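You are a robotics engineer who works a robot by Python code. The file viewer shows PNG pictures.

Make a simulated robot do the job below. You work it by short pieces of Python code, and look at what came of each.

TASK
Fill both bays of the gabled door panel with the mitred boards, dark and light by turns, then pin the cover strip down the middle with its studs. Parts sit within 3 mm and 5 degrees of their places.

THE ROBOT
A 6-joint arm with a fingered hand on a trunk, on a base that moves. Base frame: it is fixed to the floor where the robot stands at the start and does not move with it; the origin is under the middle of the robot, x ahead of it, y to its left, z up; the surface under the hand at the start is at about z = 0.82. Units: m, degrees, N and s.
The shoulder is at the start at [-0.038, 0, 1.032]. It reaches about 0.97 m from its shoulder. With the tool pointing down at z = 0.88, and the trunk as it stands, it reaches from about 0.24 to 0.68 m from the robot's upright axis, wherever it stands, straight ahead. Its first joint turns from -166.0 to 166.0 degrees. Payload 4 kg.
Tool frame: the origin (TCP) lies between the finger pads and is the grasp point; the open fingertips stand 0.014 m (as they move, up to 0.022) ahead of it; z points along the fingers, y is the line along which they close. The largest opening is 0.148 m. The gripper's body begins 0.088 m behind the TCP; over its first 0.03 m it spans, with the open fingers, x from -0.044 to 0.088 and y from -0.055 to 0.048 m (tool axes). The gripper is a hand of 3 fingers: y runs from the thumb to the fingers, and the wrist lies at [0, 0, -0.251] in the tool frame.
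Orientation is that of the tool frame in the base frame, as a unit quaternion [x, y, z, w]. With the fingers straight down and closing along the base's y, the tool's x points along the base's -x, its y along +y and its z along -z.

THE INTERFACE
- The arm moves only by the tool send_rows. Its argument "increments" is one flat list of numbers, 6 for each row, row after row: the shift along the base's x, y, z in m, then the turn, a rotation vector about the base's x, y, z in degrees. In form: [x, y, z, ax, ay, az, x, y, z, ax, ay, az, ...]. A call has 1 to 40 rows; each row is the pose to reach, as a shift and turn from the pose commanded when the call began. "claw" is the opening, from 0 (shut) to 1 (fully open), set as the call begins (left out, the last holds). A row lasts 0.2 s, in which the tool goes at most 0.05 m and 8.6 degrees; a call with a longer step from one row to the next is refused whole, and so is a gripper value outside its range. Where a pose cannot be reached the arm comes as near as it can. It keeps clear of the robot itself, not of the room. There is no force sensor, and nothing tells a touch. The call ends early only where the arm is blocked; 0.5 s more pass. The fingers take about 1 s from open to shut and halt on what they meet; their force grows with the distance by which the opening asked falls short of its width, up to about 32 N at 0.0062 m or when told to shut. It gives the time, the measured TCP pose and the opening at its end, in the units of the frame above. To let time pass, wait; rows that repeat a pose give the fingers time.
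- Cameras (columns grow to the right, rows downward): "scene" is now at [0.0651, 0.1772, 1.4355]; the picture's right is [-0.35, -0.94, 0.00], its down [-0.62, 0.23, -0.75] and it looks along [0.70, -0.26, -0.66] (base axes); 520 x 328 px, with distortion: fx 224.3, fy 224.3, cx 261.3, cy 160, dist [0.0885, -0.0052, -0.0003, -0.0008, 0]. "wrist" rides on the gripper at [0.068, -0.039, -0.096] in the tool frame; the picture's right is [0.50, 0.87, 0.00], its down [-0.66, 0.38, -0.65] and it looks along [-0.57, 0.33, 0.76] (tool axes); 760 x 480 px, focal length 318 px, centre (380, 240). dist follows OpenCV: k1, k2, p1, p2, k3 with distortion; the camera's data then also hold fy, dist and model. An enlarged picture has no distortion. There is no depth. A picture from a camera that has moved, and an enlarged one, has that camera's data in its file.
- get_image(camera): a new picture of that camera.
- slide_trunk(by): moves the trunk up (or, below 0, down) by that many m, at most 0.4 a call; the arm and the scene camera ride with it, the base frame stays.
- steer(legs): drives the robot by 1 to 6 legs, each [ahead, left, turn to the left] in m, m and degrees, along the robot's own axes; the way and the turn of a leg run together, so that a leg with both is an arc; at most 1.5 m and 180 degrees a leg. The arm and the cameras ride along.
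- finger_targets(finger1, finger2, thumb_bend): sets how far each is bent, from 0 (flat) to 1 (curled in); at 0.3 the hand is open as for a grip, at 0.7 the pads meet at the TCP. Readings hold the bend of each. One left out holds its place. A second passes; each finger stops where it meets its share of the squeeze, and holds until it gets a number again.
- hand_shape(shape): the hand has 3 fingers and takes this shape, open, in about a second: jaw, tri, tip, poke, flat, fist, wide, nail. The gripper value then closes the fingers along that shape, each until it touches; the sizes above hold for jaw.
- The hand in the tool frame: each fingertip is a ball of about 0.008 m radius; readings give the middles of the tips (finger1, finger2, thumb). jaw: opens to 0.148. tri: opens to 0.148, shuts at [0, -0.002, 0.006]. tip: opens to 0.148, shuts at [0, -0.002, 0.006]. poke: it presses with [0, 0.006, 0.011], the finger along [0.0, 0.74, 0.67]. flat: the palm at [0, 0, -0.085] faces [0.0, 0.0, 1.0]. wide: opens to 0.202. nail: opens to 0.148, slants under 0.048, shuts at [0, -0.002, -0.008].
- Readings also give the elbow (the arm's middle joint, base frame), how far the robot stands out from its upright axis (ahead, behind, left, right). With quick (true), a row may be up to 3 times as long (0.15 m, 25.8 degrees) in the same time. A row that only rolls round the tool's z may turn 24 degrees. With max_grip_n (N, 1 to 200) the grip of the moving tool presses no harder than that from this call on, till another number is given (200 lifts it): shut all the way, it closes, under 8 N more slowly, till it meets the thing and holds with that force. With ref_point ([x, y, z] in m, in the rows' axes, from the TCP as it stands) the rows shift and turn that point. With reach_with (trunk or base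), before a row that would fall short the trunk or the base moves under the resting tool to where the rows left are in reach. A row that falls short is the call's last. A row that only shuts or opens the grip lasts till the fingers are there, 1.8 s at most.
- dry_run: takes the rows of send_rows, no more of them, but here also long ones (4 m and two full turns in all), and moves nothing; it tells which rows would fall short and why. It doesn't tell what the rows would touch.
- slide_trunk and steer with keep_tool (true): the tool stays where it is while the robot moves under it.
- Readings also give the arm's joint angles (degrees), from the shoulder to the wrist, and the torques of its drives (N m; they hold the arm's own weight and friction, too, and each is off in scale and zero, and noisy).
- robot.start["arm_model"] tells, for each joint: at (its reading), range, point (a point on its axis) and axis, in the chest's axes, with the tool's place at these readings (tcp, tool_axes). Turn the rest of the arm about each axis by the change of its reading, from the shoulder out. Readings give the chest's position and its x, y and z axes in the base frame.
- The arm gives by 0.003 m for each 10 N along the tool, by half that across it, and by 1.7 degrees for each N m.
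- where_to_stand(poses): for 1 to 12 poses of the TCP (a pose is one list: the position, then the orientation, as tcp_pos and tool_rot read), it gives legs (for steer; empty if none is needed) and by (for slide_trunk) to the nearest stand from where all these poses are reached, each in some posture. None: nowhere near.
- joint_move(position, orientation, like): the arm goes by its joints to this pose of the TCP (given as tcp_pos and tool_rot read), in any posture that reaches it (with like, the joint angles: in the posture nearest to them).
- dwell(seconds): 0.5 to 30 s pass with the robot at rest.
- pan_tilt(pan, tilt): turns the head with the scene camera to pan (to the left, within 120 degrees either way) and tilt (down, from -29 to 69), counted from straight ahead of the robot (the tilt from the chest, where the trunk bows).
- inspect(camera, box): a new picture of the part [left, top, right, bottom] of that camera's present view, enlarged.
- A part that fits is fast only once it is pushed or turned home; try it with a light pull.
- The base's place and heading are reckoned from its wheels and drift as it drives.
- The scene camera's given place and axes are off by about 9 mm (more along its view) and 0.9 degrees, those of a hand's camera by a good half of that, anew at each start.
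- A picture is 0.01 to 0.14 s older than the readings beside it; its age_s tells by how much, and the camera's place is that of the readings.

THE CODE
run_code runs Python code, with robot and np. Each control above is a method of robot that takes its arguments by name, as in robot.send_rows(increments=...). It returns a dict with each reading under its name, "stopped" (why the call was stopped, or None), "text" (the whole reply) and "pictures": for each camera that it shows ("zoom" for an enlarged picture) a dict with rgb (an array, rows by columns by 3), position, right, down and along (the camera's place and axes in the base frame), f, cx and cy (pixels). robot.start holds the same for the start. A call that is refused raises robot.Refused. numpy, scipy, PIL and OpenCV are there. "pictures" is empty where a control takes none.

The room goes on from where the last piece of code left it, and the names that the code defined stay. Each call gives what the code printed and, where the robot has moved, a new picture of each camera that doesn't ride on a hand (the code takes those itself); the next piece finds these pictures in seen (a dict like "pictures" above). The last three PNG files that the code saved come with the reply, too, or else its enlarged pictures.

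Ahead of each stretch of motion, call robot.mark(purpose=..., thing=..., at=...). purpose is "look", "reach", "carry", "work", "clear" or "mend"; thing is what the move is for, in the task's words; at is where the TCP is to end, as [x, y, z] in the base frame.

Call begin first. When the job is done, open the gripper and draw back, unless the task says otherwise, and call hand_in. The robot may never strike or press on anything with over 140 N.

Request:
begin()

```text
The code runs in /workdir/runs/start0.
clock: 0.0
tcp_pos: [0.2638, -0.3085, 1.0653]
tool_rot: [-0.001, 1.0, 0.0, 0.0]
finger_gap: 0.148
shape: jaw
bend: [0.3, 0.3, 0.3]
fingertips: [[0.0712, 0.0407, 0.0064], [-0.0706, 0.041, 0.0059], [0.0002, -0.0824, 0.0062]]
joint angles: [51.8, 1.6, 0.0, 101.0, 8.8, 70.9, -144.2]
joint torques: [1.16, -8.49, -0.27, -8.29, -0.01, -0.01, -0.01]
elbow: [0.0659, -0.0377, 1.3917]
trunk travel left (down, up): [-0.182, 0.135]
robot x, y, heading: [0.0021, -0.0015, 0.1]
stands out: [0.346, 0.312, 0.358, 0.401]
chest position: [-0.0679, 0.0007, 1.0364]
chest axes: [[0.9827, 0.0, -0.1851], [0.0, 1.0, 0.0], [0.1851, 0.0, 0.9827]]
head pan, tilt: [-20.5, 41.5]
at 0 s; pictures: scene
```

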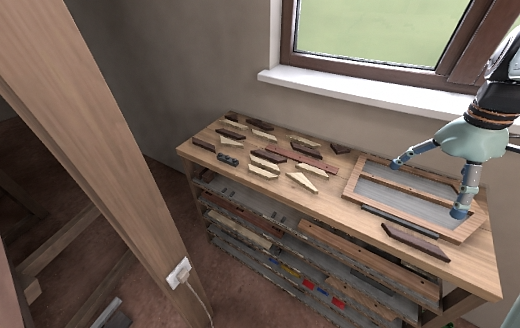

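```python
print(robot.start.keys())
print(robot.start['text'] if 'text' in robot.start else '')
print(robot.start['arm_model'])
from PIL import Image
def save(p,name,scale=1):
    im=Image.fromarray(p['rgb'])
    if scale!=1: im=im.resize((int(im.width*scale),int(im.height*scale)),Image.LANCZOS)
    im.save(name)
r=robot.inspect(camera='scene',box=[170,100,350,210])
z=r['pictures']['zoom']; print({k:v for k,v in z.items() if k!='rgb'}, z['rgb'].shape); save(z,'a.png')
r=robot.inspect(camera='scene',box=[330,140,510,280])
z=r['pictures']['zoom']; save(z,'b.png')
r=robot.get_image(camera='wrist')
z=r['pictures']['wrist']; print({k:v for k,v in z.items() if k!='rgb'}, z['rgb'].shape); save(z,'c.png')
```

```text
dict_keys(['stopped', 'text', 'clock', 'tcp_pos', 'tool_rot', 'finger_gap', 'shape', 'bend', 'fingertips', 'joint angles', 'joint torques', 'elbow', 'trunk travel left (down, up)', 'robot x, y, heading', 'stands out', 'chest position', 'chest axes', 'head pan, tilt', 'pictures', 'arm_model'])
clock: 0.0
tcp_pos: [0.2638, -0.3085, 1.0653]
tool_rot: [-0.001, 1.0, 0.0, 0.0]
finger_gap: 0.148
shape: jaw
bend: [0.3, 0.3, 0.3]
fingertips: [[0.0712, 0.0407, 0.0064], [-0.0706, 0.041, 0.0059], [0.0002, -0.0824, 0.0062]]
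joint angles: [51.8, 1.6, 0.0, 101.0, 8.8, 70.9, -144.2]
joint torques: [1.16, -8.49, -0.27, -8.29, -0.01, -0.01, -0.01]
elbow: [0.0659, -0.0377, 1.3917]
trunk travel left (down, up): [-0.182, 0.135]
robot x, y, heading: [0.0021, -0.0015, 0.1]
stands out: [0.346, 0.312, 0.358, 0.401]
chest position: [-0.0679, 0.0007, 1.0364]
chest axes: [[0.9827, 0.0, -0.1851], [0.0, 1.0, 0.0], [0.1851, 0.0, 0.9827]]
head pan, tilt: [-20.5, 41.5]
{'at': [51.79, 1.62, 0.0, 101.04, 8.84, 70.9, -144.22], 'range': [[-164.0, 164.0], [-84.0, 118.0], [0.0, 0.0], [2.0, 147.0], [-164.0, 164.0], [-115.0, 115.0], [-172.0, 172.0]], 'point': [[0.03, 0.0, -0.1675], [0.03, 0.0, 0.0], [0.032, -0.0025, 0.1123], [0.0601, -0.0382, 0.3732], [0.132, -0.1295, 0.386], [0.2738, -0.3097, 0.3345], [0.2867, -0.3097, 0.2657]], 'axis': [[0.0, 0.0, -1.0], [0.7857, 0.6186, 0.0], [0.0, 0.0, 0.0], [0.7857, 0.6186, 0.0], [0.6035, -0.7666, -0.2193], [0.7973, 0.5847, 0.15], [0.1849, -0.0001, -0.9827]], 'slides': [False, False, False, False, False, False, False], 'tcp': [0.3202, -0.3097, 0.0881], 'tool_axes': [[-0.9827, -0.0001, -0.1849], [-0.0001, 1.0, -0.0001], [0.1849, -0.0001, -0.9827]]}
{'position': array([0.0651, 0.1772, 1.4355]), 'right': array([-0.3508, -0.9364,  0.    ]), 'down': array([-0.6202,  0.2323, -0.7493]), 'along': array([ 0.7016, -0.2629, -0.6623]), 'f': 657.1, 'cx': 263.3, 'cy': 178.0, 'age_s': 0.038} (327, 520, 3)
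{'position': array([ 0.1962, -0.3474,  1.1603]), 'right': array([-4.994e-01,  8.664e-01, -2.000e-04]), 'down': array([0.6552, 0.3778, 0.6542]), 'along': array([ 0.5668,  0.3265, -0.7563]), 'f': 317.5, 'cx': 380.0, 'cy': 240.0, 'age_s': 0.033} (480, 760, 3)
at 0 s; pictures: a.png, b.png, c.png
```

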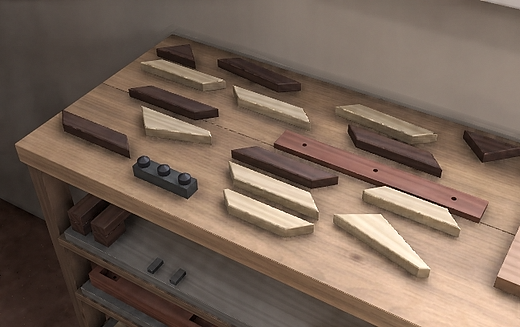

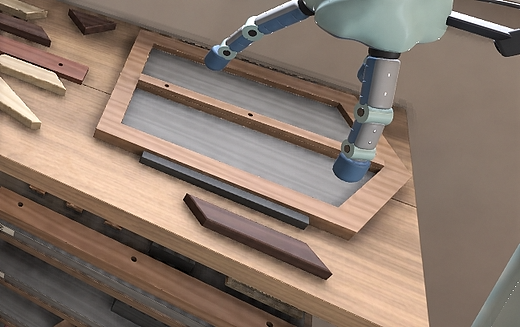

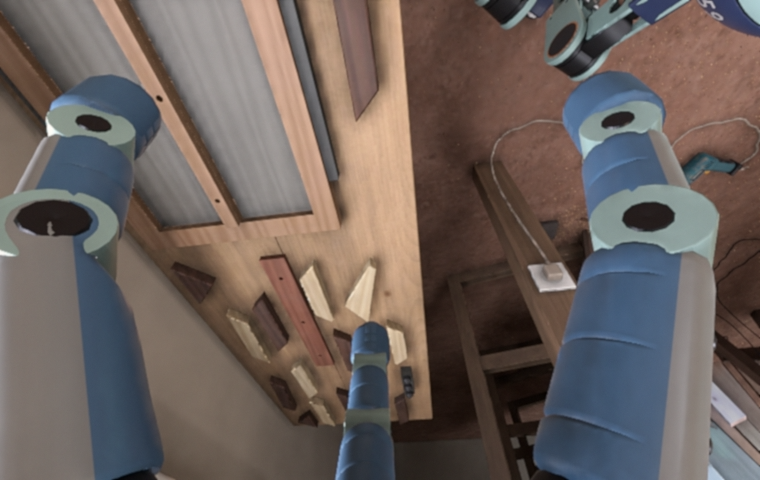

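```python
import cv2, pickle
from scipy.spatial.transform import Rotation as Rot
def proj(p,P):
    P=np.asarray(P,float); d=P-p['position']
    zc=d@p['along']; x=d@p['right']/zc; y=d@p['down']/zc
    if 'dist' in p and p['dist'] is not None:
        k1,k2,p1,p2,k3=p['dist']; r2=x*x+y*y; s=1+k1*r2+k2*r2*r2+k3*r2**3
        x,y=x*s+2*p1*x*y+p2*(r2+2*x*x), y*s+p1*(r2+2*y*y)+2*p2*x*y
    return np.stack([p['cx']+p['f']*x,p['cy']+p.get('fy',p['f'])*y],-1),zc
def ray(p,uv):
    uv=np.asarray(uv,float)
    x=(uv[...,0]-p['cx'])/p['f']; y=(uv[...,1]-p['cy'])/p.get('fy',p['f'])
    if 'dist' in p and p['dist'] is not None:
        pts=cv2.undistortPoints(np.stack([x,y],-1).reshape(-1,1,2),np.eye(3),np.array(p['dist'])).reshape(x.shape+(2,))
        x,y=pts[...,0],pts[...,1]
    return x[...,None]*p['right']+y[...,None]*p['down']+p['along']
def bp(p,uv,z):
    d=ray(p,uv); t=(z-p['position'][2])/d[...,2]
    return p['position']+d*t[...,None]
def ortho(ps,x0,x1,y0,y1,z,res=0.001):
    # image: up = +x, left = +y
    W=int(round((y1-y0)/res)); H=int(round((x1-x0)/res))
    Y,X=np.meshgrid(y1-(np.arange(W)+.5)*res,x1-(np.arange(H)+.5)*res)
    P=np.stack([X,Y,np.full_like(X,z)],-1)
    out=np.zeros((H,W,3),np.float32); wt=np.zeros((H,W),np.float32)
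    for p in ps:
        uv,zc=proj(p,P); h,w=p['rgb'].shape[:2]
        m=np.minimum(np.minimum(uv[...,0],w-1-uv[...,0]),np.minimum(uv[...,1],h-1-uv[...,1]))
        m=np.clip(m,0,40)*(zc>0)
        im=cv2.remap(p['rgb'],uv[...,0].astype(np.float32),uv[...,1].astype(np.float32),cv2.INTER_CUBIC)
        out+=im*m[...,None]; wt+=m
    return np.clip(out/np.maximum(wt,1e-6)[...,None],0,255).astype(np.uint8)
def grid(im,x0,x1,y0,y1,res,step=0.05):
    im=im.copy()
    for x in np.arange(np.ceil(x0/step)*step,x1,step):
        v=int((x1-x)/res); cv2.line(im,(0,v),(12,v),(0,255,255),1); cv2.putText(im,'%.2f'%x,(14,v+4),0,0.4,(0,255,255),1)
    for y in np.arange(np.ceil(y0/step)*step,y1,step):
        u=int((y1-y)/res); cv2.line(im,(u,0),(u,12),(0,255,255),1); cv2.putText(im,'%.2f'%y,(u-15,24),0,0.4,(0,255,255),1)
    return im
def mosaic(box,cam='scene',bw=87,bh=55):
    ps=[]
    nx=int(np.ceil((box[2]-box[0]-bw)/(bw*0.8)))+1; ny=int(np.ceil((box[3]-box[1]-bh)/(bh*0.8)))+1
    for l in np.linspace(box[0],box[2]-bw,max(nx,1)):
        for t in np.linspace(box[1],box[3]-bh,max(ny,1)):
            ps.append(robot.inspect(camera=cam,box=[int(l),int(t),int(l)+bw,int(t)+bh])['pictures']['zoom'])
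    return ps
M0=mosaic([170,105,510,290])
print(len(M0),{k:v for k,v in M0[0].items() if k!='rgb'})
o=ortho(M0,0.25,0.85,-0.65,0.55,0.82,0.001)
Image.fromarray(grid(o,0.25,0.85,-0.65,0.55,0.001)).save('a.png')
print({k:v for k,v in robot.start['pictures']['scene'].items() if k!='rgb'})
```

```text
20 {'position': array([0.0651, 0.1772, 1.4355]), 'right': array([-0.3508, -0.9364,  0.    ]), 'down': array([-0.6202,  0.2323, -0.7493]), 'along': array([ 0.7016, -0.2629, -0.6623]), 'f': 1343.4, 'cx': 542.0, 'cy': 327.3, 'age_s': 0.038}
{'position': array([0.0651, 0.1772, 1.4355]), 'right': array([-0.3508, -0.9364,  0.    ]), 'down': array([-0.6202,  0.2323, -0.7493]), 'along': array([ 0.7016, -0.2629, -0.6623]), 'f': 224.3, 'cx': 261.3, 'cy': 160.0, 'fy': 224.3, 'dist': array([ 0.0885, -0.0052, -0.0003, -0.0008,  0.    ]), 'model': 'radial', 'age_s': 0.038}
at 0 s; pictures: a.png
```

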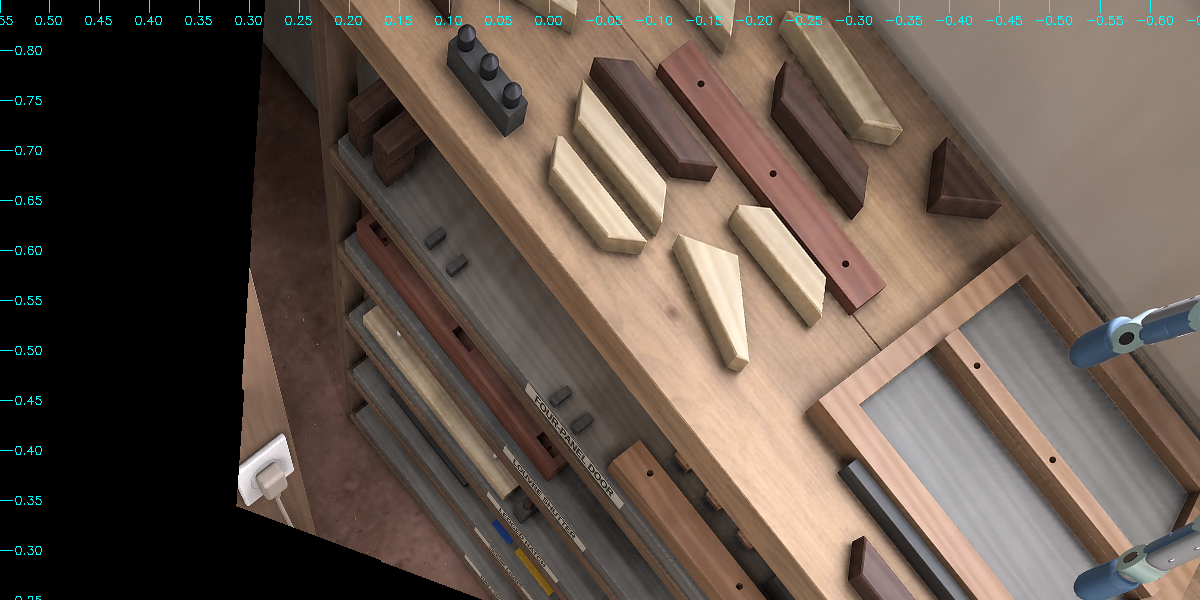

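```python
def orthoF(ps,org,ang,u0,u1,v0,v1,z,res=0.001):
    # frame: u = unit at angle ang (image right), v = ang+90 (image up)
    eu=np.array([np.cos(np.radians(ang)),np.sin(np.radians(ang))]); ev=np.array([-eu[1],eu[0]])
    W=int(round((u1-u0)/res)); H=int(round((v1-v0)/res))
    U,V=np.meshgrid(u0+(np.arange(W)+.5)*res,v1-(np.arange(H)+.5)*res)
    P=np.stack([org[0]+U*eu[0]+V*ev[0],org[1]+U*eu[1]+V*ev[1],np.full_like(U,z)],-1)
    out=np.zeros((H,W,3),np.float32); wt=np.zeros((H,W),np.float32)
    for p in ps:
        uv,zc=proj(p,P); h,w=p['rgb'].shape[:2]
        m=np.minimum(np.minimum(uv[...,0],w-1-uv[...,0]),np.minimum(uv[...,1],h-1-uv[...,1]))
        m=np.clip(m,0,40)*(zc>0)
        if m.max()<=0: continue
        im=cv2.remap(p['rgb'],uv[...,0].astype(np.float32),uv[...,1].astype(np.float32),cv2.INTER_CUBIC)
        out+=im*m[...,None]; wt+=m
    return np.clip(out/np.maximum(wt,1e-6)[...,None],0,255).astype(np.uint8)
def gridF(im,u0,u1,v0,v1,res,step=0.05):
    im=im.copy()
    for v in np.arange(np.ceil(v0/step)*step,v1,step):
        r=int((v1-v)/res); cv2.line(im,(0,r),(12,r),(0,255,255),1); cv2.putText(im,'%.2f'%v,(14,r+4),0,0.4,(0,255,255),1)
    for u in np.arange(np.ceil(u0/step)*step,u1,step):
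        c=int((u-u0)/res); cv2.line(im,(c,0),(c,12),(0,255,255),1); cv2.putText(im,'%.2f'%u,(c-15,24),0,0.4,(0,255,255),1)
    return im
o=orthoF(M0,(0,0),-140,-1.0,0.55,0.25,0.85,0.82,0.001)
Image.fromarray(gridF(o,-1.0,0.55,0.25,0.85,0.001)).save('a.png')
save(robot.start['pictures']['scene'],'b.png',2.5)
```

```text
at 0 s; pictures: a.png, b.png
```

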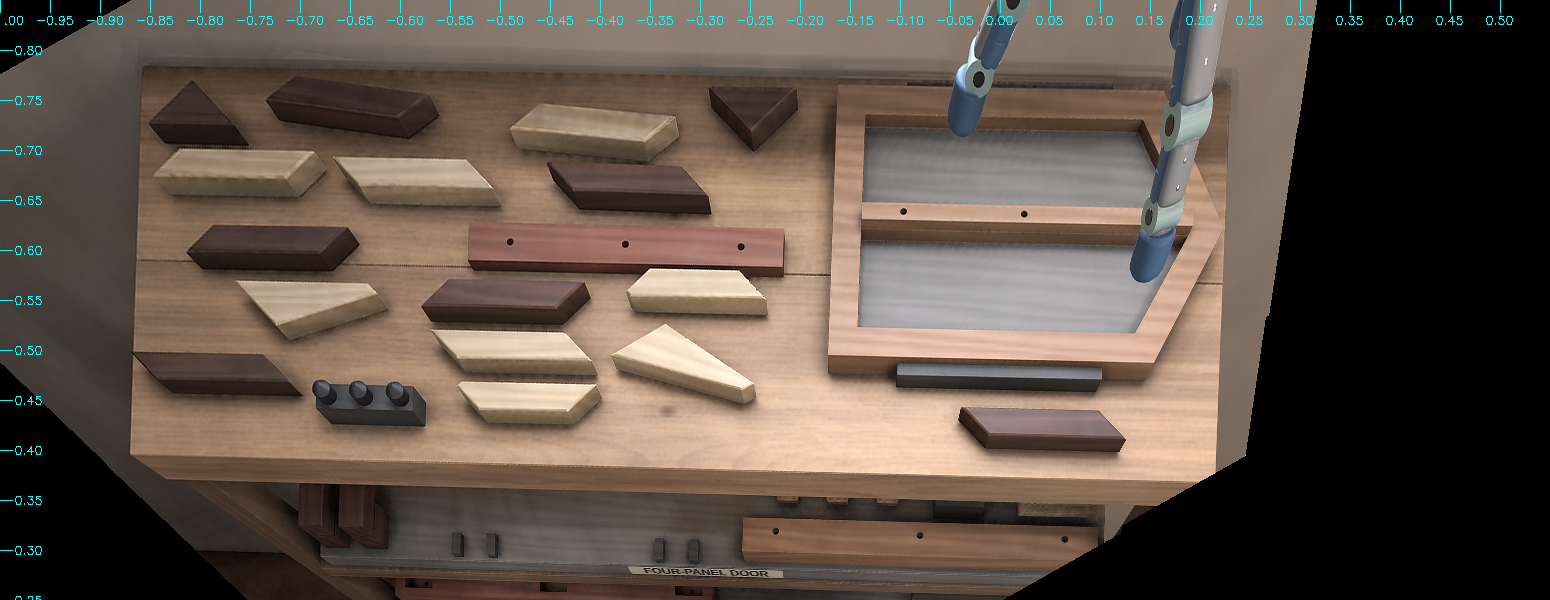

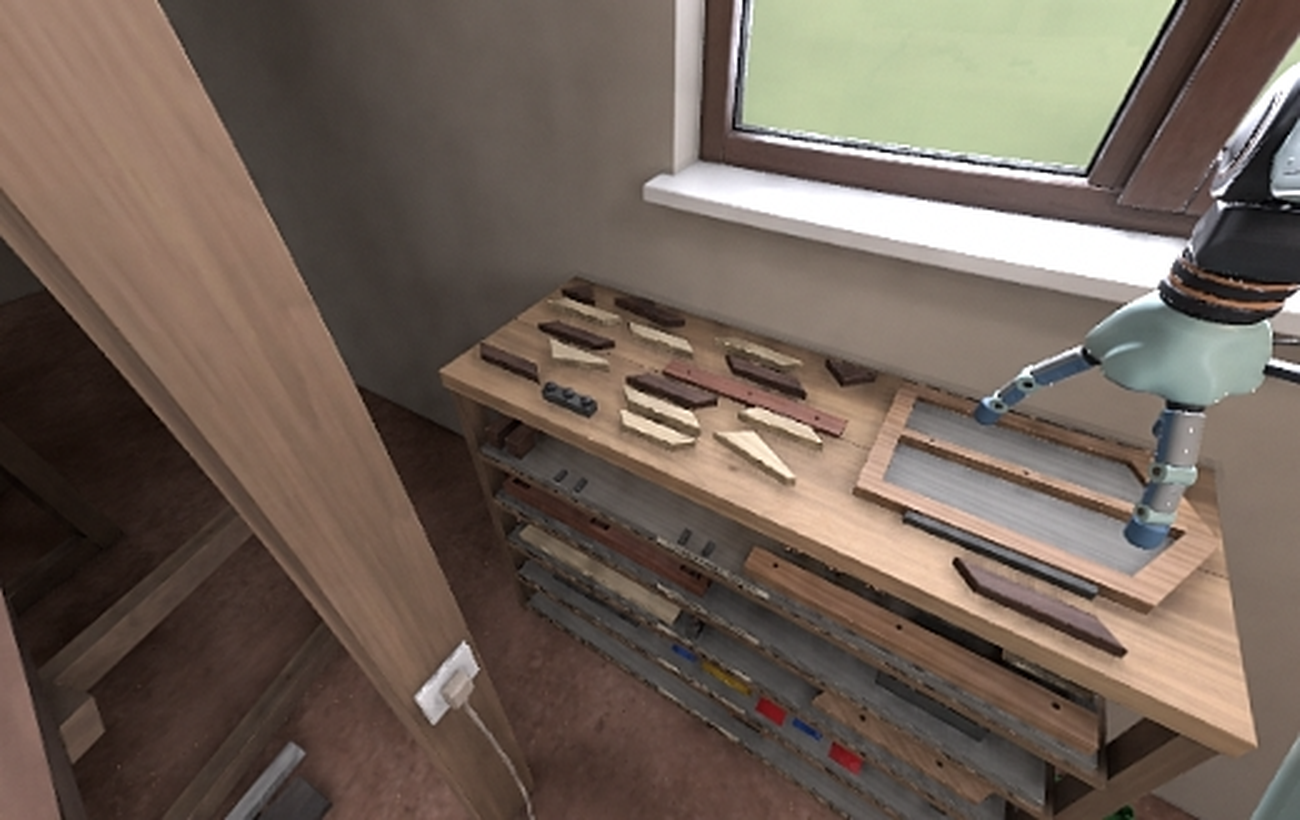

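```python
W0=robot.get_image(camera='wrist')['pictures']['wrist']
S0=robot.start['pictures']['scene']
o=orthoF([S0],(0,0),-140,-1.6,0.8,-0.9,0.9,0.0,0.003)
Image.fromarray(gridF(o,-1.6,0.8,-0.9,0.9,0.003,0.2)).save('a.png')
o=orthoF([W0],(0,0),-140,-1.6,0.8,-0.9,0.9,0.0,0.003)
Image.fromarray(gridF(o,-1.6,0.8,-0.9,0.9,0.003,0.2)).save('b.png')
save(W0,'c.png',2)
def uv2xy(u,v,ang=-140):
    a=np.radians(ang); return np.array([u*np.cos(a)-v*np.sin(a),u*np.sin(a)+v*np.cos(a)])
def qdown(yaw):
    # fingers down, tool y (thumb->fingers) at heading yaw (deg, base)
    return (Rot.from_euler('z',yaw-90,degrees=True)*Rot.from_quat([0,1,0,0])).as_quat()
for (u,v) in [(-0.8,0.735),(-0.785,0.48),(-0.245,0.735),(0.1,0.68)]:
    xy=uv2xy(u,v)
    r=robot.where_to_stand(poses=[[*xy,0.83,*qdown(-50)]])
    print(u,v,xy,r['text'])
xy=uv2xy(-0.8,0.735); xy2=uv2xy(0.1,0.68)
r=robot.where_to_stand(poses=[[*xy,0.83,*qdown(-50)],[*xy2,0.83,*qdown(-50)]]); print(r['text'])
```

```text
-0.8 0.735 [ 1.08528445 -0.04881258] legs: None
by: None
-0.785 0.48 [0.90988294 0.13688694] legs: [[0.225, 0.075, 0.0], [0.0, 0.0, -90.0]]
by: 0.0
-0.245 0.735 [ 0.66012978 -0.4055597 ] legs: [[0.15, 0.0, 0.0]]
by: 0.1
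0.1 0.68 [ 0.36049113 -0.58518898] legs: [[0.0, -0.075, 0.0]]
by: 0.1
legs: None
by: None
at 0 s; pictures: scene, a.png, b.png, c.png
```

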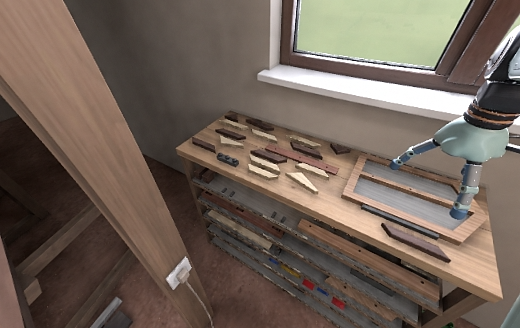

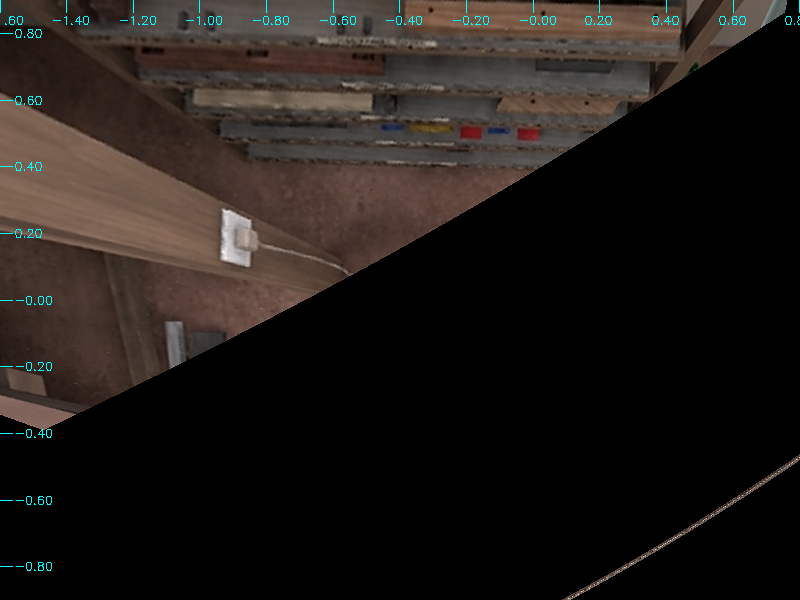

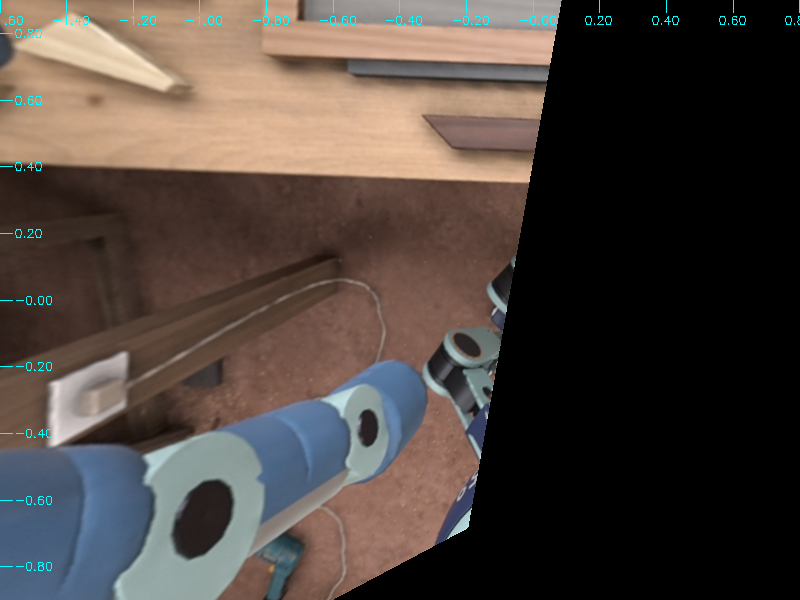

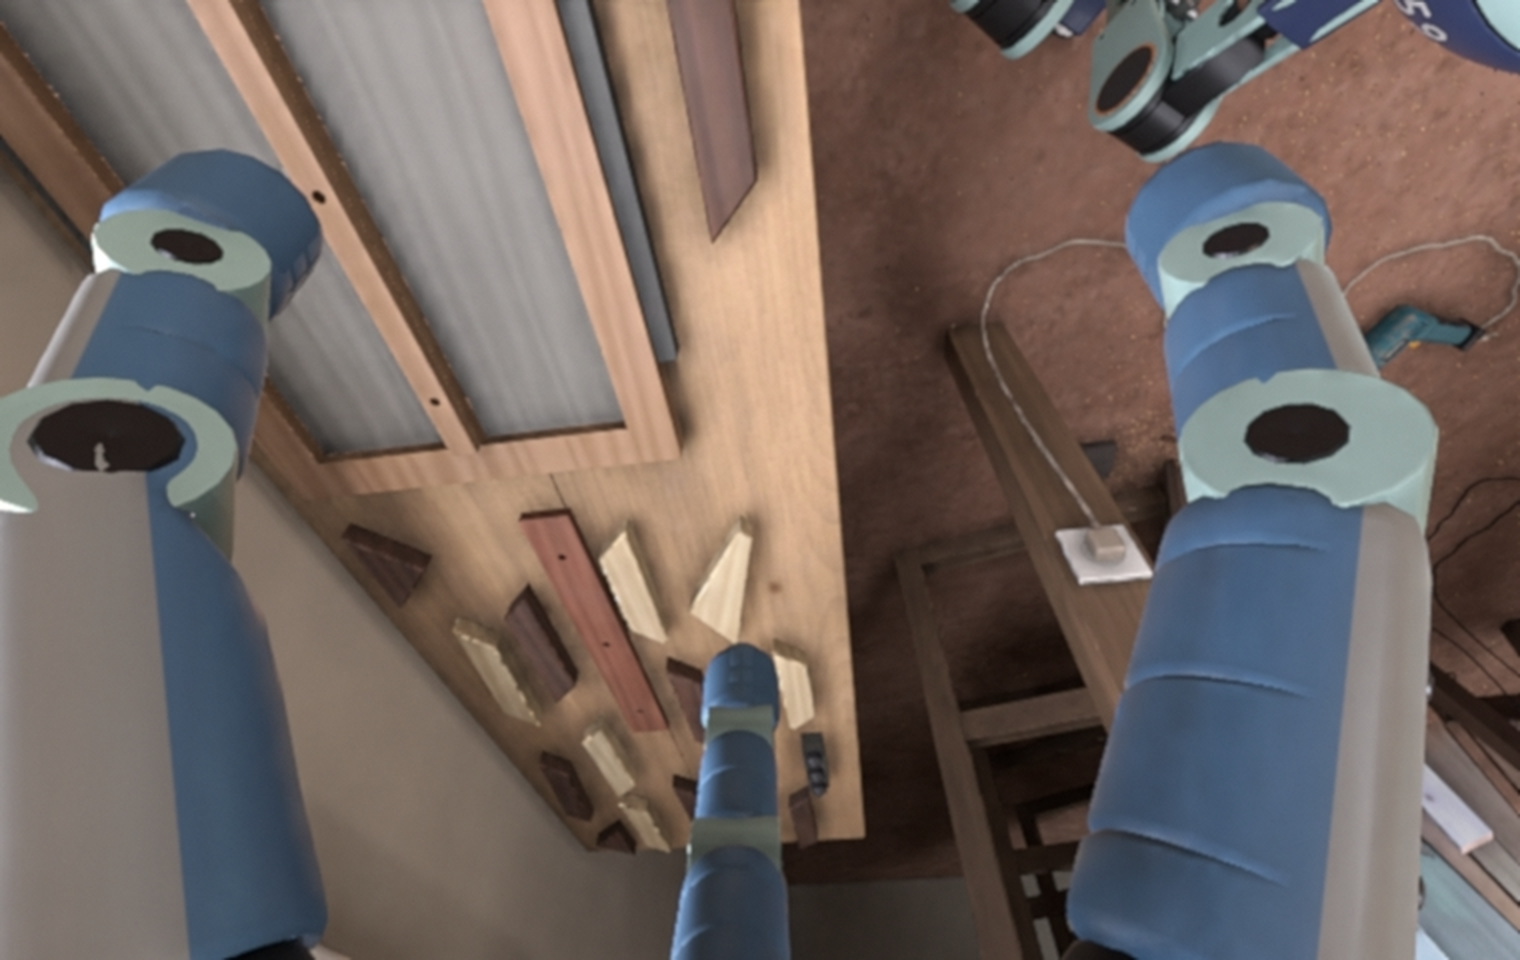

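```python
import time
def rotTool(yaw,tilt=0,tiltdir=0):
    R=Rot.from_quat(qdown(yaw))
    # lean so that the fingers point toward heading tiltdir
    ax=np.array([np.sin(np.radians(tiltdir)),-np.cos(np.radians(tiltdir)),0])
    return Rot.from_rotvec(ax*np.radians(tilt))*R
t=time.time()
for (u,v) in [(-0.8,0.735),(-0.76,0.68),(-0.645,0.745),(-0.73,0.6),(-0.58,0.67),(-0.405,0.72)]:
    xy=uv2xy(u,v)
    for tilt in [0,20,35]:
        R=rotTool(-50,tilt,0)
        r=robot.where_to_stand(poses=[[*xy,0.83,*R.as_quat()]])
        print(u,v,tilt,xy.round(3),r['text'].replace('\n',' '))
print(time.time()-t)
```

```text
-0.8 0.735 0 [ 1.085 -0.049] legs: None by: None
-0.8 0.735 20 [ 1.085 -0.049] legs: None by: None
-0.8 0.735 35 [ 1.085 -0.049] legs: None by: None
-0.76 0.68 0 [ 1.019 -0.032] legs: None by: None
-0.76 0.68 20 [ 1.019 -0.032] legs: None by: None
-0.76 0.68 35 [ 1.019 -0.032] legs: [[0.225, 0.075, 0.0], [0.0, 0.0, 15.0]] by: 0.1
-0.645 0.745 0 [ 0.973 -0.156] legs: None by: None
-0.645 0.745 20 [ 0.973 -0.156] legs: None by: None
-0.645 0.745 35 [ 0.973 -0.156] legs: [[0.225, 0.075, 0.0]] by: 0.1
-0.73 0.6 0 [0.945 0.01 ] legs: None by: None
-0.73 0.6 20 [0.945 0.01 ] legs: [[0.225, 0.075, 0.0]] by: 0.1
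-0.73 0.6 35 [0.945 0.01 ] legs: [[0.225, 0.075, 0.0]] by: 0.1
-0.58 0.67 0 [ 0.875 -0.14 ] legs: [[0.225, 0.075, 0.0], [0.0, 0.0, 90.0]] by: 0.0
-0.58 0.67 20 [ 0.875 -0.14 ] legs: [[0.225, 0.075, 0.0]] by: 0.1
-0.58 0.67 35 [ 0.875 -0.14 ] legs: [[0.225, 0.075, 0.0]] by: 0.1
-0.405 0.72 0 [ 0.773 -0.291] legs: [[0.225, 0.075, 0.0]] by: 0.1
-0.405 0.72 20 [ 0.773 -0.291] legs: [[0.225, 0.075, 0.0]] by: 0.1
-0.405 0.72 35 [ 0.773 -0.291] legs: [[0.225, 0.075, 0.0]] by: 0.0
9.158289432525635
at 0 s; pictures: scene
```

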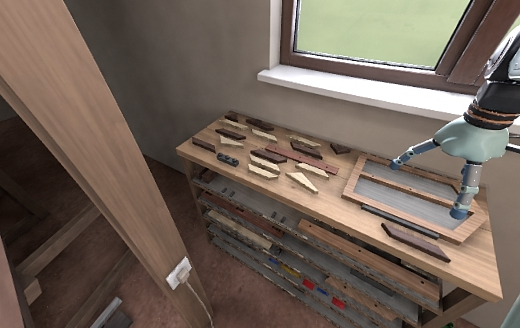

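```python
for xy in [(1.0,0),(1.2,0),(0,-1.0),(0,-1.3),(-1.0,0),(-1.3,0),(-0.7,0.7),(-0.9,0.9),(-0.7,-0.7),(-0.9,-0.9),(0,1.0),(0.6,-0.7)]:
    r=robot.where_to_stand(poses=[[*xy,0.83,*qdown(-50)]])
    print(xy,r['text'].replace('\n',' '))
tcp=np.array(robot.start['tcp_pos'])
for x in [0.6,0.66,0.7,0.74,0.8,0.9,1.05]:
    d=np.array([x,0,0.9])-tcp
    r=robot.dry_run(increments=[*d,0,0,0])
    print(x,r['text'])
```

```text
(1.0, 0) legs: None by: None
(1.2, 0) legs: None by: None
(0, -1.0) legs: [[-0.375, -0.6, 0.0]] by: 0.0
(0, -1.3) legs: [[-0.375, -0.9, 0.0]] by: 0.0
(-1.0, 0) legs: [[-0.45, 0.15, 0.0]] by: 0.0
(-1.3, 0) legs: [[-0.75, 0.15, 0.0]] by: 0.0
(-0.7, 0.7) legs: [[-0.225, 0.375, 0.0]] by: 0.0
(-0.9, 0.9) legs: [[-0.45, 0.525, 0.0]] by: 0.1
(-0.7, -0.7) legs: [[-0.3, -0.3, 0.0]] by: 0.0
(-0.9, -0.9) legs: [[-0.45, -0.525, 0.0]] by: 0.0
(0, 1.0) legs: [[-0.075, 0.45, 0.0]] by: 0.0
(0.6, -0.7) legs: None by: None
0.6 every row is in reach
fingertips at the last pose, as now bent (base frame): [[0.529, 0.04, 0.893], [0.671, 0.04, 0.893], [0.6, -0.083, 0.893]]
0.66 every row is in reach
fingertips at the last pose, as now bent (base frame): [[0.589, 0.04, 0.893], [0.731, 0.04, 0.893], [0.66, -0.083, 0.893]]
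0.7 would fall short: row 1 (row 1: the arm is stretched; short by 0.032 m and 0.0 degrees; the last pose is in reach with the trunk moved by 0.1 m; with reach_with the robot looks for a place from which the rows are in reach)
fingertips at the last pose, as now bent (base frame): [[0.629, 0.04, 0.893], [0.771, 0.04, 0.893], [0.7, -0.083, 0.893]]
0.74 would fall short: row 1 (row 1: the arm is stretched; short by 0.085 m and 0.0 degrees; no clear posture reaches the last pose from here; it does with the base 0.2 m ahead and 0.0 to the left; it does with the tool turned by [0.0, -30.0, 0.0] degrees about the base axes; with reach_with the robot looks for a place from which the rows are in reach)
fingertips at the last pose, as now bent (base frame): [[0.669, 0.04, 0.893], [0.811, 0.04, 0.893], [0.74, -0.083, 0.893]]
0.8 would fall short: row 1 (row 1: the arm is stretched; short by 0.161 m and 0.0 degrees; no clear posture reaches the last pose from here; it does with the base 0.2 m ahead and 0.0 to the left; with reach_with the robot looks for a place from which the rows are in reach)
fingertips at the last pose, as now bent (base frame): [[0.729, 0.04, 0.893], [0.871, 0.04, 0.893], [0.8, -0.083, 0.893]]
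0.9 would fall short: row 1 (row 1: the arm is stretched; short by 0.281 m and 0.0 degrees; no clear posture reaches the last pose from here; it does with the base 0.3 m ahead and 0.0 to the left; with reach_with the robot looks for a place from which the rows are in reach)
fingertips at the last pose, as now bent (base frame): [[0.829, 0.04, 0.893], [0.971, 0.04, 0.893], [0.9, -0.083, 0.893]]
1.05 would fall short: row 1 (row 1: the arm is stretched; short by 0.452 m and 0.0 degrees; no clear posture reaches the last pose from here; it does with the base 0.45 m ahead and 0.0 to the left; with reach_with the robot looks for a place from which the rows are in reach)
fingertips at the last pose, as now bent (base frame): [[0.979, 0.04, 0.893], [1.121, 0.04, 0.893], [1.05, -0.083, 0.893]]
at 0 s; pictures: scene
```

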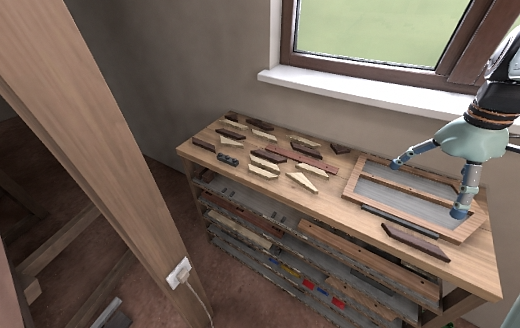

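```python
robot.mark(purpose='look',thing='floor between the base, the post and the bench',at=[0.2638,-0.3085,1.0653])
r=robot.pan_tilt(pan=-20,tilt=69)
print(r['text'])
S1=robot.get_image(camera='scene')['pictures']['scene']
print({k:v for k,v in S1.items() if k!='rgb'})
M1=mosaic([0,0,520,328],bw=174,bh=110)
o=orthoF(M1,(0,0),-140,-1.2,0.6,-0.6,0.7,0.0,0.002)
Image.fromarray(gridF(o,-1.2,0.6,-0.6,0.7,0.002,0.1)).save('a.png')
save(S1,'b.png',2.5)
```

```text
clock: 1.3
tcp_pos: [0.2638, -0.3085, 1.0653]
tool_rot: [-0.001, 1.0, 0.0, 0.0]
finger_gap: 0.148
shape: jaw
bend: [0.3, 0.3, 0.3]
fingertips: [[0.0712, 0.0407, 0.0064], [-0.0706, 0.041, 0.0059], [0.0002, -0.0824, 0.0062]]
joint angles: [51.8, 1.6, 0.0, 101.0, 8.8, 70.9, -144.2]
joint torques: [1.07, -8.34, -0.22, -8.4, 0.0, -0.03, 0.01]
elbow: [0.0659, -0.0377, 1.3917]
trunk travel left (down, up): [-0.182, 0.135]
robot x, y, heading: [0.0021, -0.0015, 0.1]
stands out: [0.346, 0.312, 0.346, 0.401]
chest position: [-0.0679, 0.0007, 1.0364]
chest axes: [[0.9827, 0.0, -0.1851], [0.0, 1.0, 0.0], [0.1851, 0.0, 0.9827]]
head pan, tilt: [-19.9, 68.6]
{'position': array([0.0346, 0.1893, 1.3982]), 'right': array([-0.3404, -0.9403,  0.    ]), 'down': array([-0.8757,  0.317 , -0.3641]), 'along': array([ 0.3423, -0.1239, -0.9314]), 'f': 224.3, 'cx': 261.3, 'cy': 160.0, 'fy': 224.3, 'dist': array([ 0.0885, -0.0052, -0.0003, -0.0008,  0.    ]), 'model': 'radial', 'age_s': 0.024}
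at 1 s; pictures: scene, a.png, b.png
```

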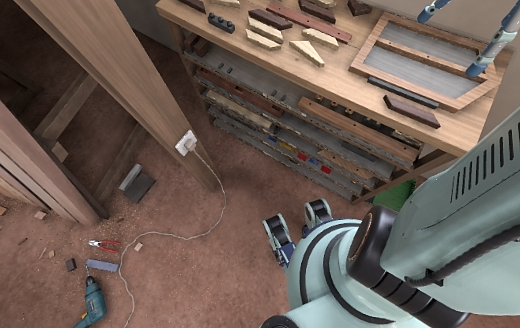

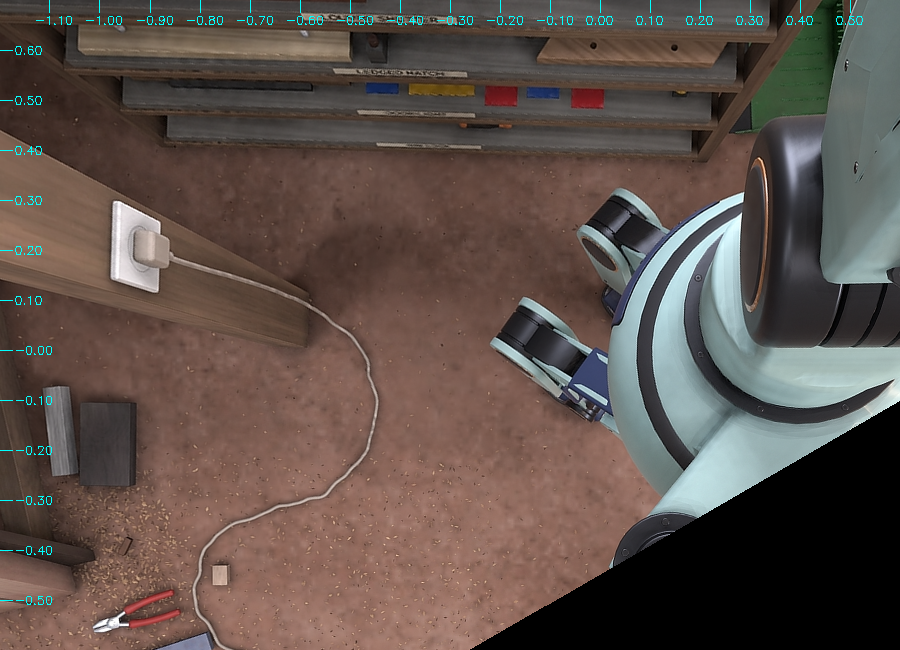

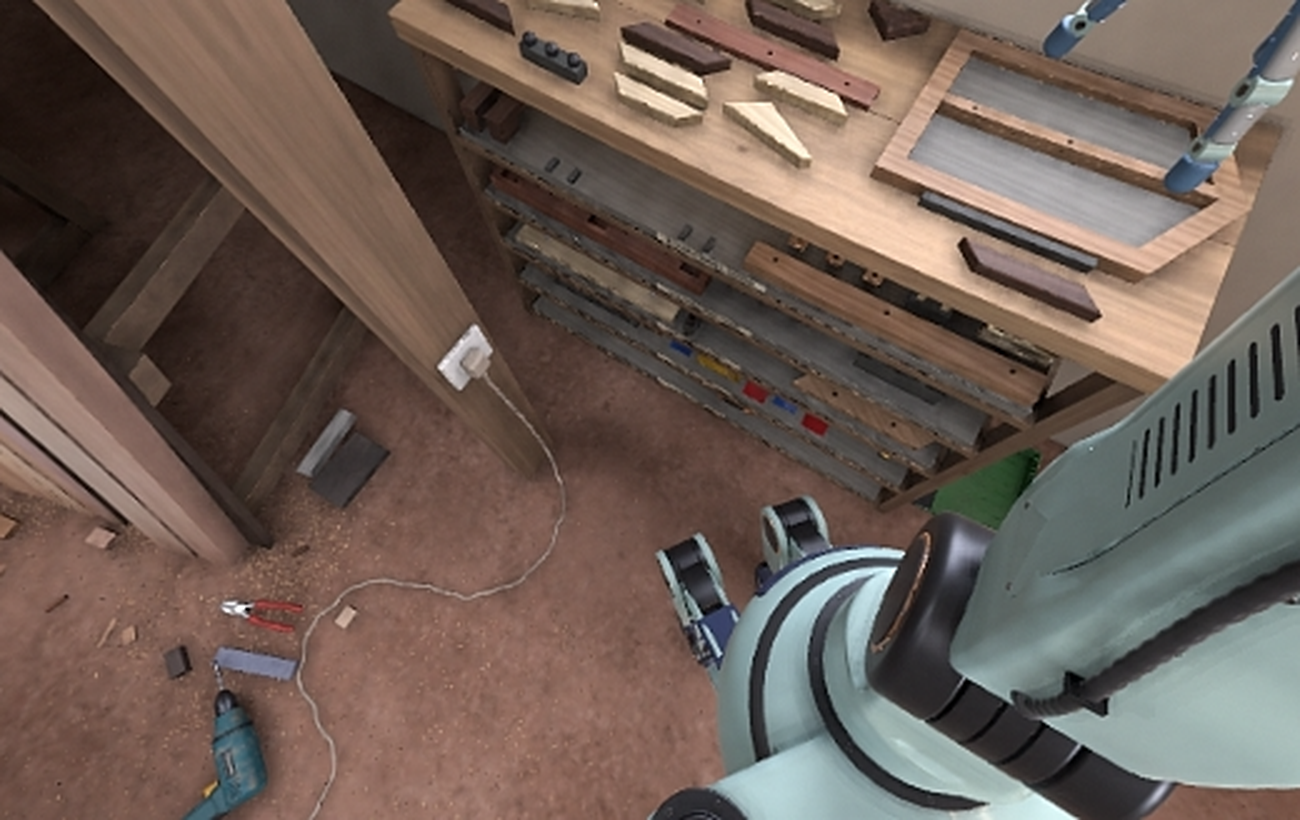

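```python
MW=mosaic([0,0,450,450],cam='wrist',bw=190,bh=120)
print(len(MW),MW[0]['rgb'].shape,MW[0]['f'])
ANG=-141.2
o=orthoF(MW,(0,0),ANG,-0.45,0.2,0.36,0.8,0.835,0.0005)
Image.fromarray(gridF(o,-0.45,0.2,0.36,0.8,0.0005)).save('a.png')
M1b=mosaic([150,0,520,140])
o=orthoF(M1b,(0,0),ANG,-0.45,0.25,0.36,0.8,0.835,0.0005)
Image.fromarray(gridF(o,-0.45,0.25,0.36,0.8,0.0005)).save('b.png')
z=robot.inspect(camera='scene',box=[198,2,248,36])['pictures']['zoom']; save(z,'c.png',2)
```

```text
15 (480, 760, 3) 1269.8
at 1 s; pictures: a.png, b.png, c.png
```

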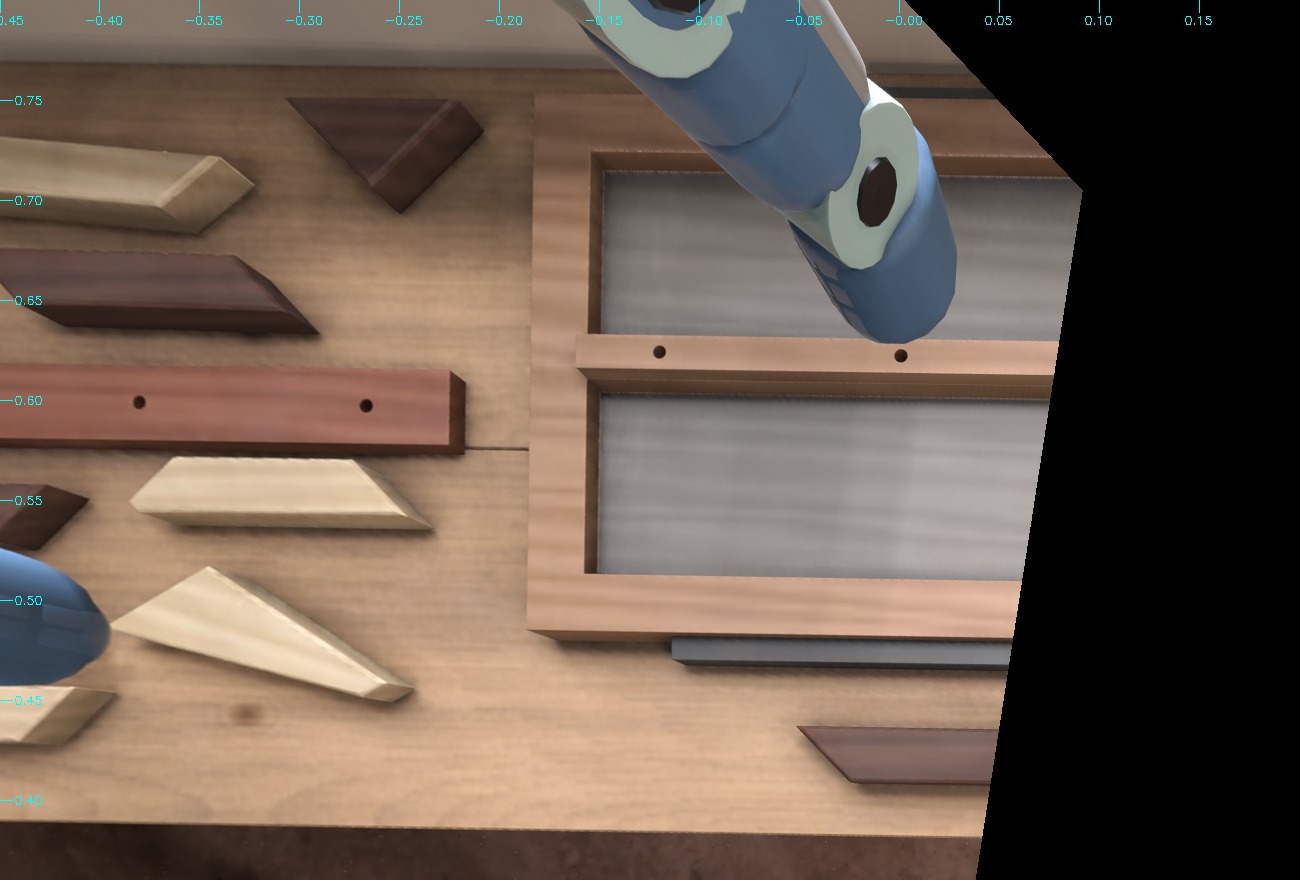

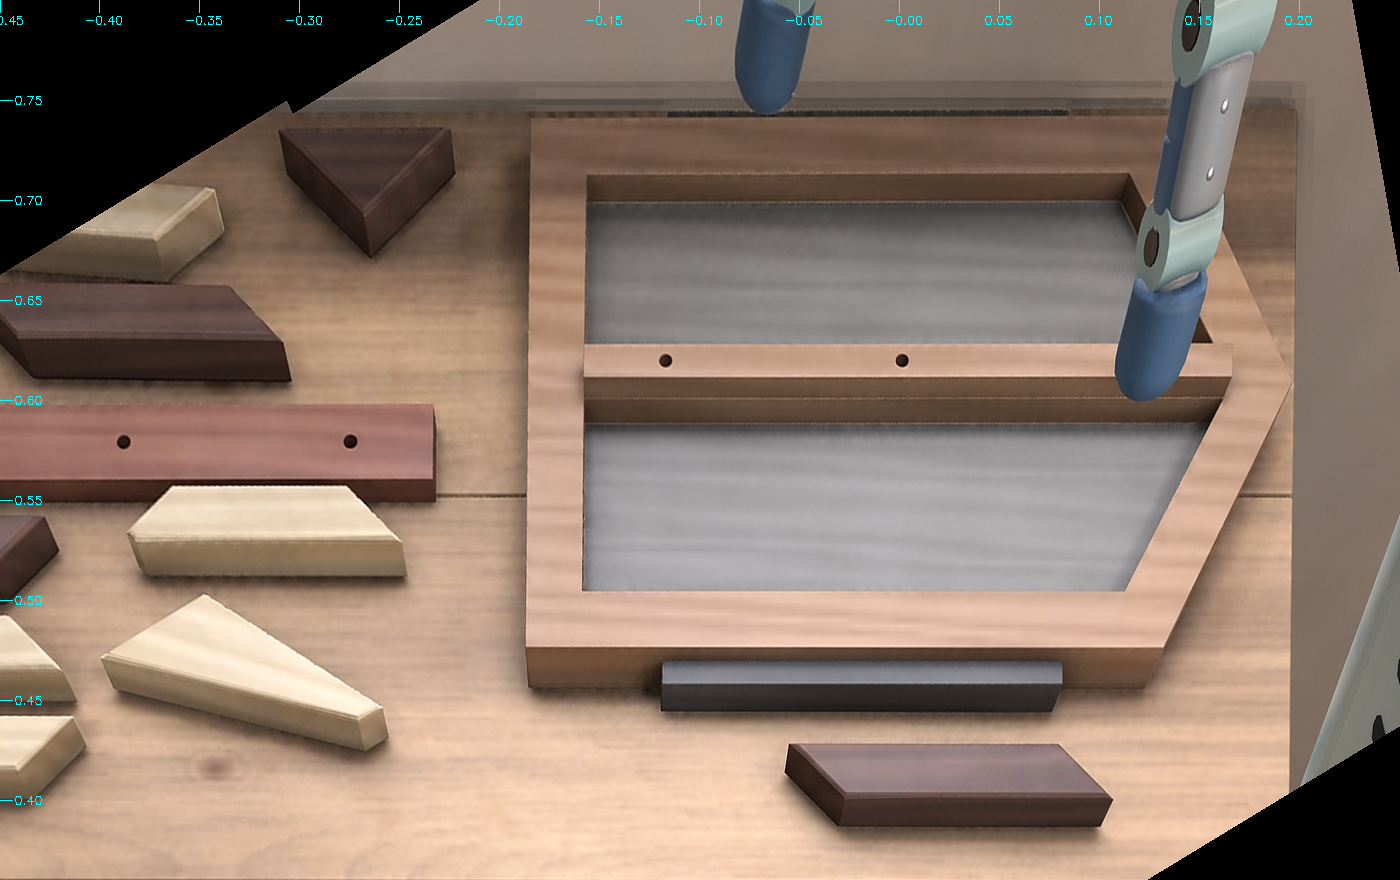

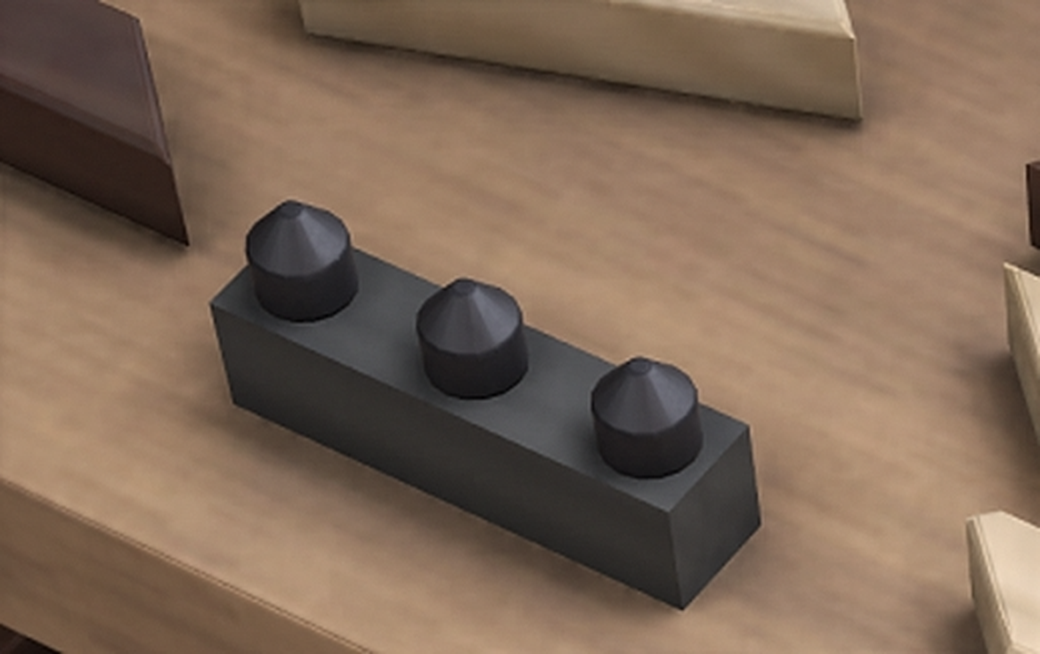

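```python
EU=np.array([np.cos(np.radians(ANG)),np.sin(np.radians(ANG))]); EV=np.array([-EU[1],EU[0]])
def T2B(u,v): return u*EU+v*EV
def B2T(p): p=np.asarray(p)[...,:2]; return np.stack([p@EU,p@EV],-1)
t=time.time()
for ut in [-0.3,-0.15,0.0,0.1]:
    for vt in [0.76,0.78,0.8,0.82,0.85]:
        xy=T2B(ut,vt)
        r=robot.where_to_stand(poses=[[*xy,0.86,*qdown(-50)]])
        L=r.get('legs')
        if L: print(ut,vt,L,r['by'],B2T(L[0]).round(3),np.linalg.norm(xy-np.array(L[0][:2])).round(3))
        else: print(ut,vt,L)
print(time.time()-t)
```

```text
-0.3 0.76 [[0.225, 0.075, 0.0], [0.0, 0.0, 60.0]] 0.0 [-0.222  0.083] 0.682
-0.3 0.78 [[0.225, 0.075, 0.0], [0.0, 0.0, 90.0]] 0.0 [-0.222  0.083] 0.702
-0.3 0.8 None
-0.3 0.82 None
-0.3 0.85 None
-0.15 0.76 [[0.15, 0.0, 0.0]] 0.1 [-0.117  0.094] 0.667
-0.15 0.78 [[0.15, 0.0, 0.0], [0.0, 0.0, 60.0]] 0.0 [-0.117  0.094] 0.687
-0.15 0.8 [[0.15, 0.0, 0.0], [0.0, 0.0, 90.0]] 0.0 [-0.117  0.094] 0.707
-0.15 0.82 None
-0.15 0.85 None
0.0 0.76 [[0.15, 0.0, 0.0]] 0.1 [-0.117  0.094] 0.676
0.0 0.78 [[0.15, 0.0, 0.0], [0.0, 0.0, 60.0]] 0.0 [-0.117  0.094] 0.696
0.0 0.8 [[0.15, 0.0, 0.0], [0.0, 0.0, 90.0]] 0.0 [-0.117  0.094] 0.716
0.0 0.82 None
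0.0 0.85 None
0.1 0.76 [[0.15, 0.0, 0.0], [0.0, 0.0, 60.0]] 0.0 [-0.117  0.094] 0.7
0.1 0.78 None
0.1 0.8 None
0.1 0.82 None
0.1 0.85 None
8.24494981765747
at 1 s; pictures: scene
```

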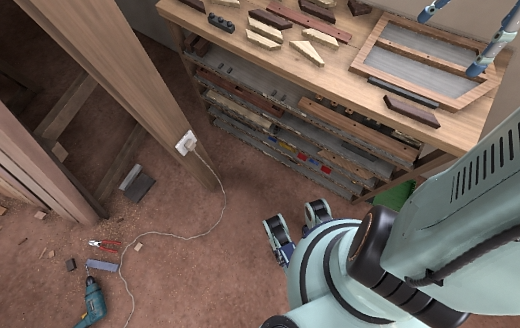

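```python
def bpv(p,uv,v):
    d=ray(p,np.array(uv,float)); t=(v-p['position'][:2]@EV)/(d[:2]@EV); P=p['position']+d*t
    return np.r_[B2T(P),P[2]]
for vw in [0.775,0.79,0.81]:
    a=bpv(S0,(270,68.5),vw); print(vw,'sill at reveal',a)
    for px in [(258,73),(470,118),(400,103)]:
        P=bp(S0,np.array(px,float),a[2]); print('   front edge',B2T(P))
print('wall/floor S1',B2T(bp(S1,np.array([(135,30),(175,52)],float),0)))
print('wall/floor S0',B2T(bp(S0,np.array([(145,156),(185,174)],float),0)))
im=Image.fromarray(S0['rgb']).crop((230,20,520,170)).resize((1450,750),Image.LANCZOS); im.save('a.png')
z=robot.inspect(camera='scene',box=[400,0,520,170])['pictures']['zoom']; save(z,'b.png',2)
z=robot.inspect(camera='wrist',box=[0,200,300,480])['pictures']['zoom']; save(z,'c.png',1.5)
```

```text
0.775 sill at reveal [-0.63533544  0.775       1.0828801 ]
   front edge [-0.653648    0.70589148]
   front edge [0.04427363 0.69322449]
   front edge [-0.12555435  0.70532836]
0.79 sill at reveal [-0.64347878  0.79        1.07681653]
   front edge [-0.66210624  0.7197031 ]
   front edge [0.0478167  0.70681829]
   front edge [-0.12493161  0.7191303 ]
0.81 sill at reveal [-0.65433658  0.81        1.06873176]
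   front edge [-0.6733839  0.7381186]
   front edge [0.05254079 0.72494337]
   front edge [-0.12410128  0.73753289]
wall/floor S1 [[-1.89217679  0.77636397]
 [-1.4919221   0.77150683]]
wall/floor S0 [[-1.98264293  0.77837748]
 [-1.47972262  0.78948845]]
at 1 s; pictures: a.png, b.png, c.png
```

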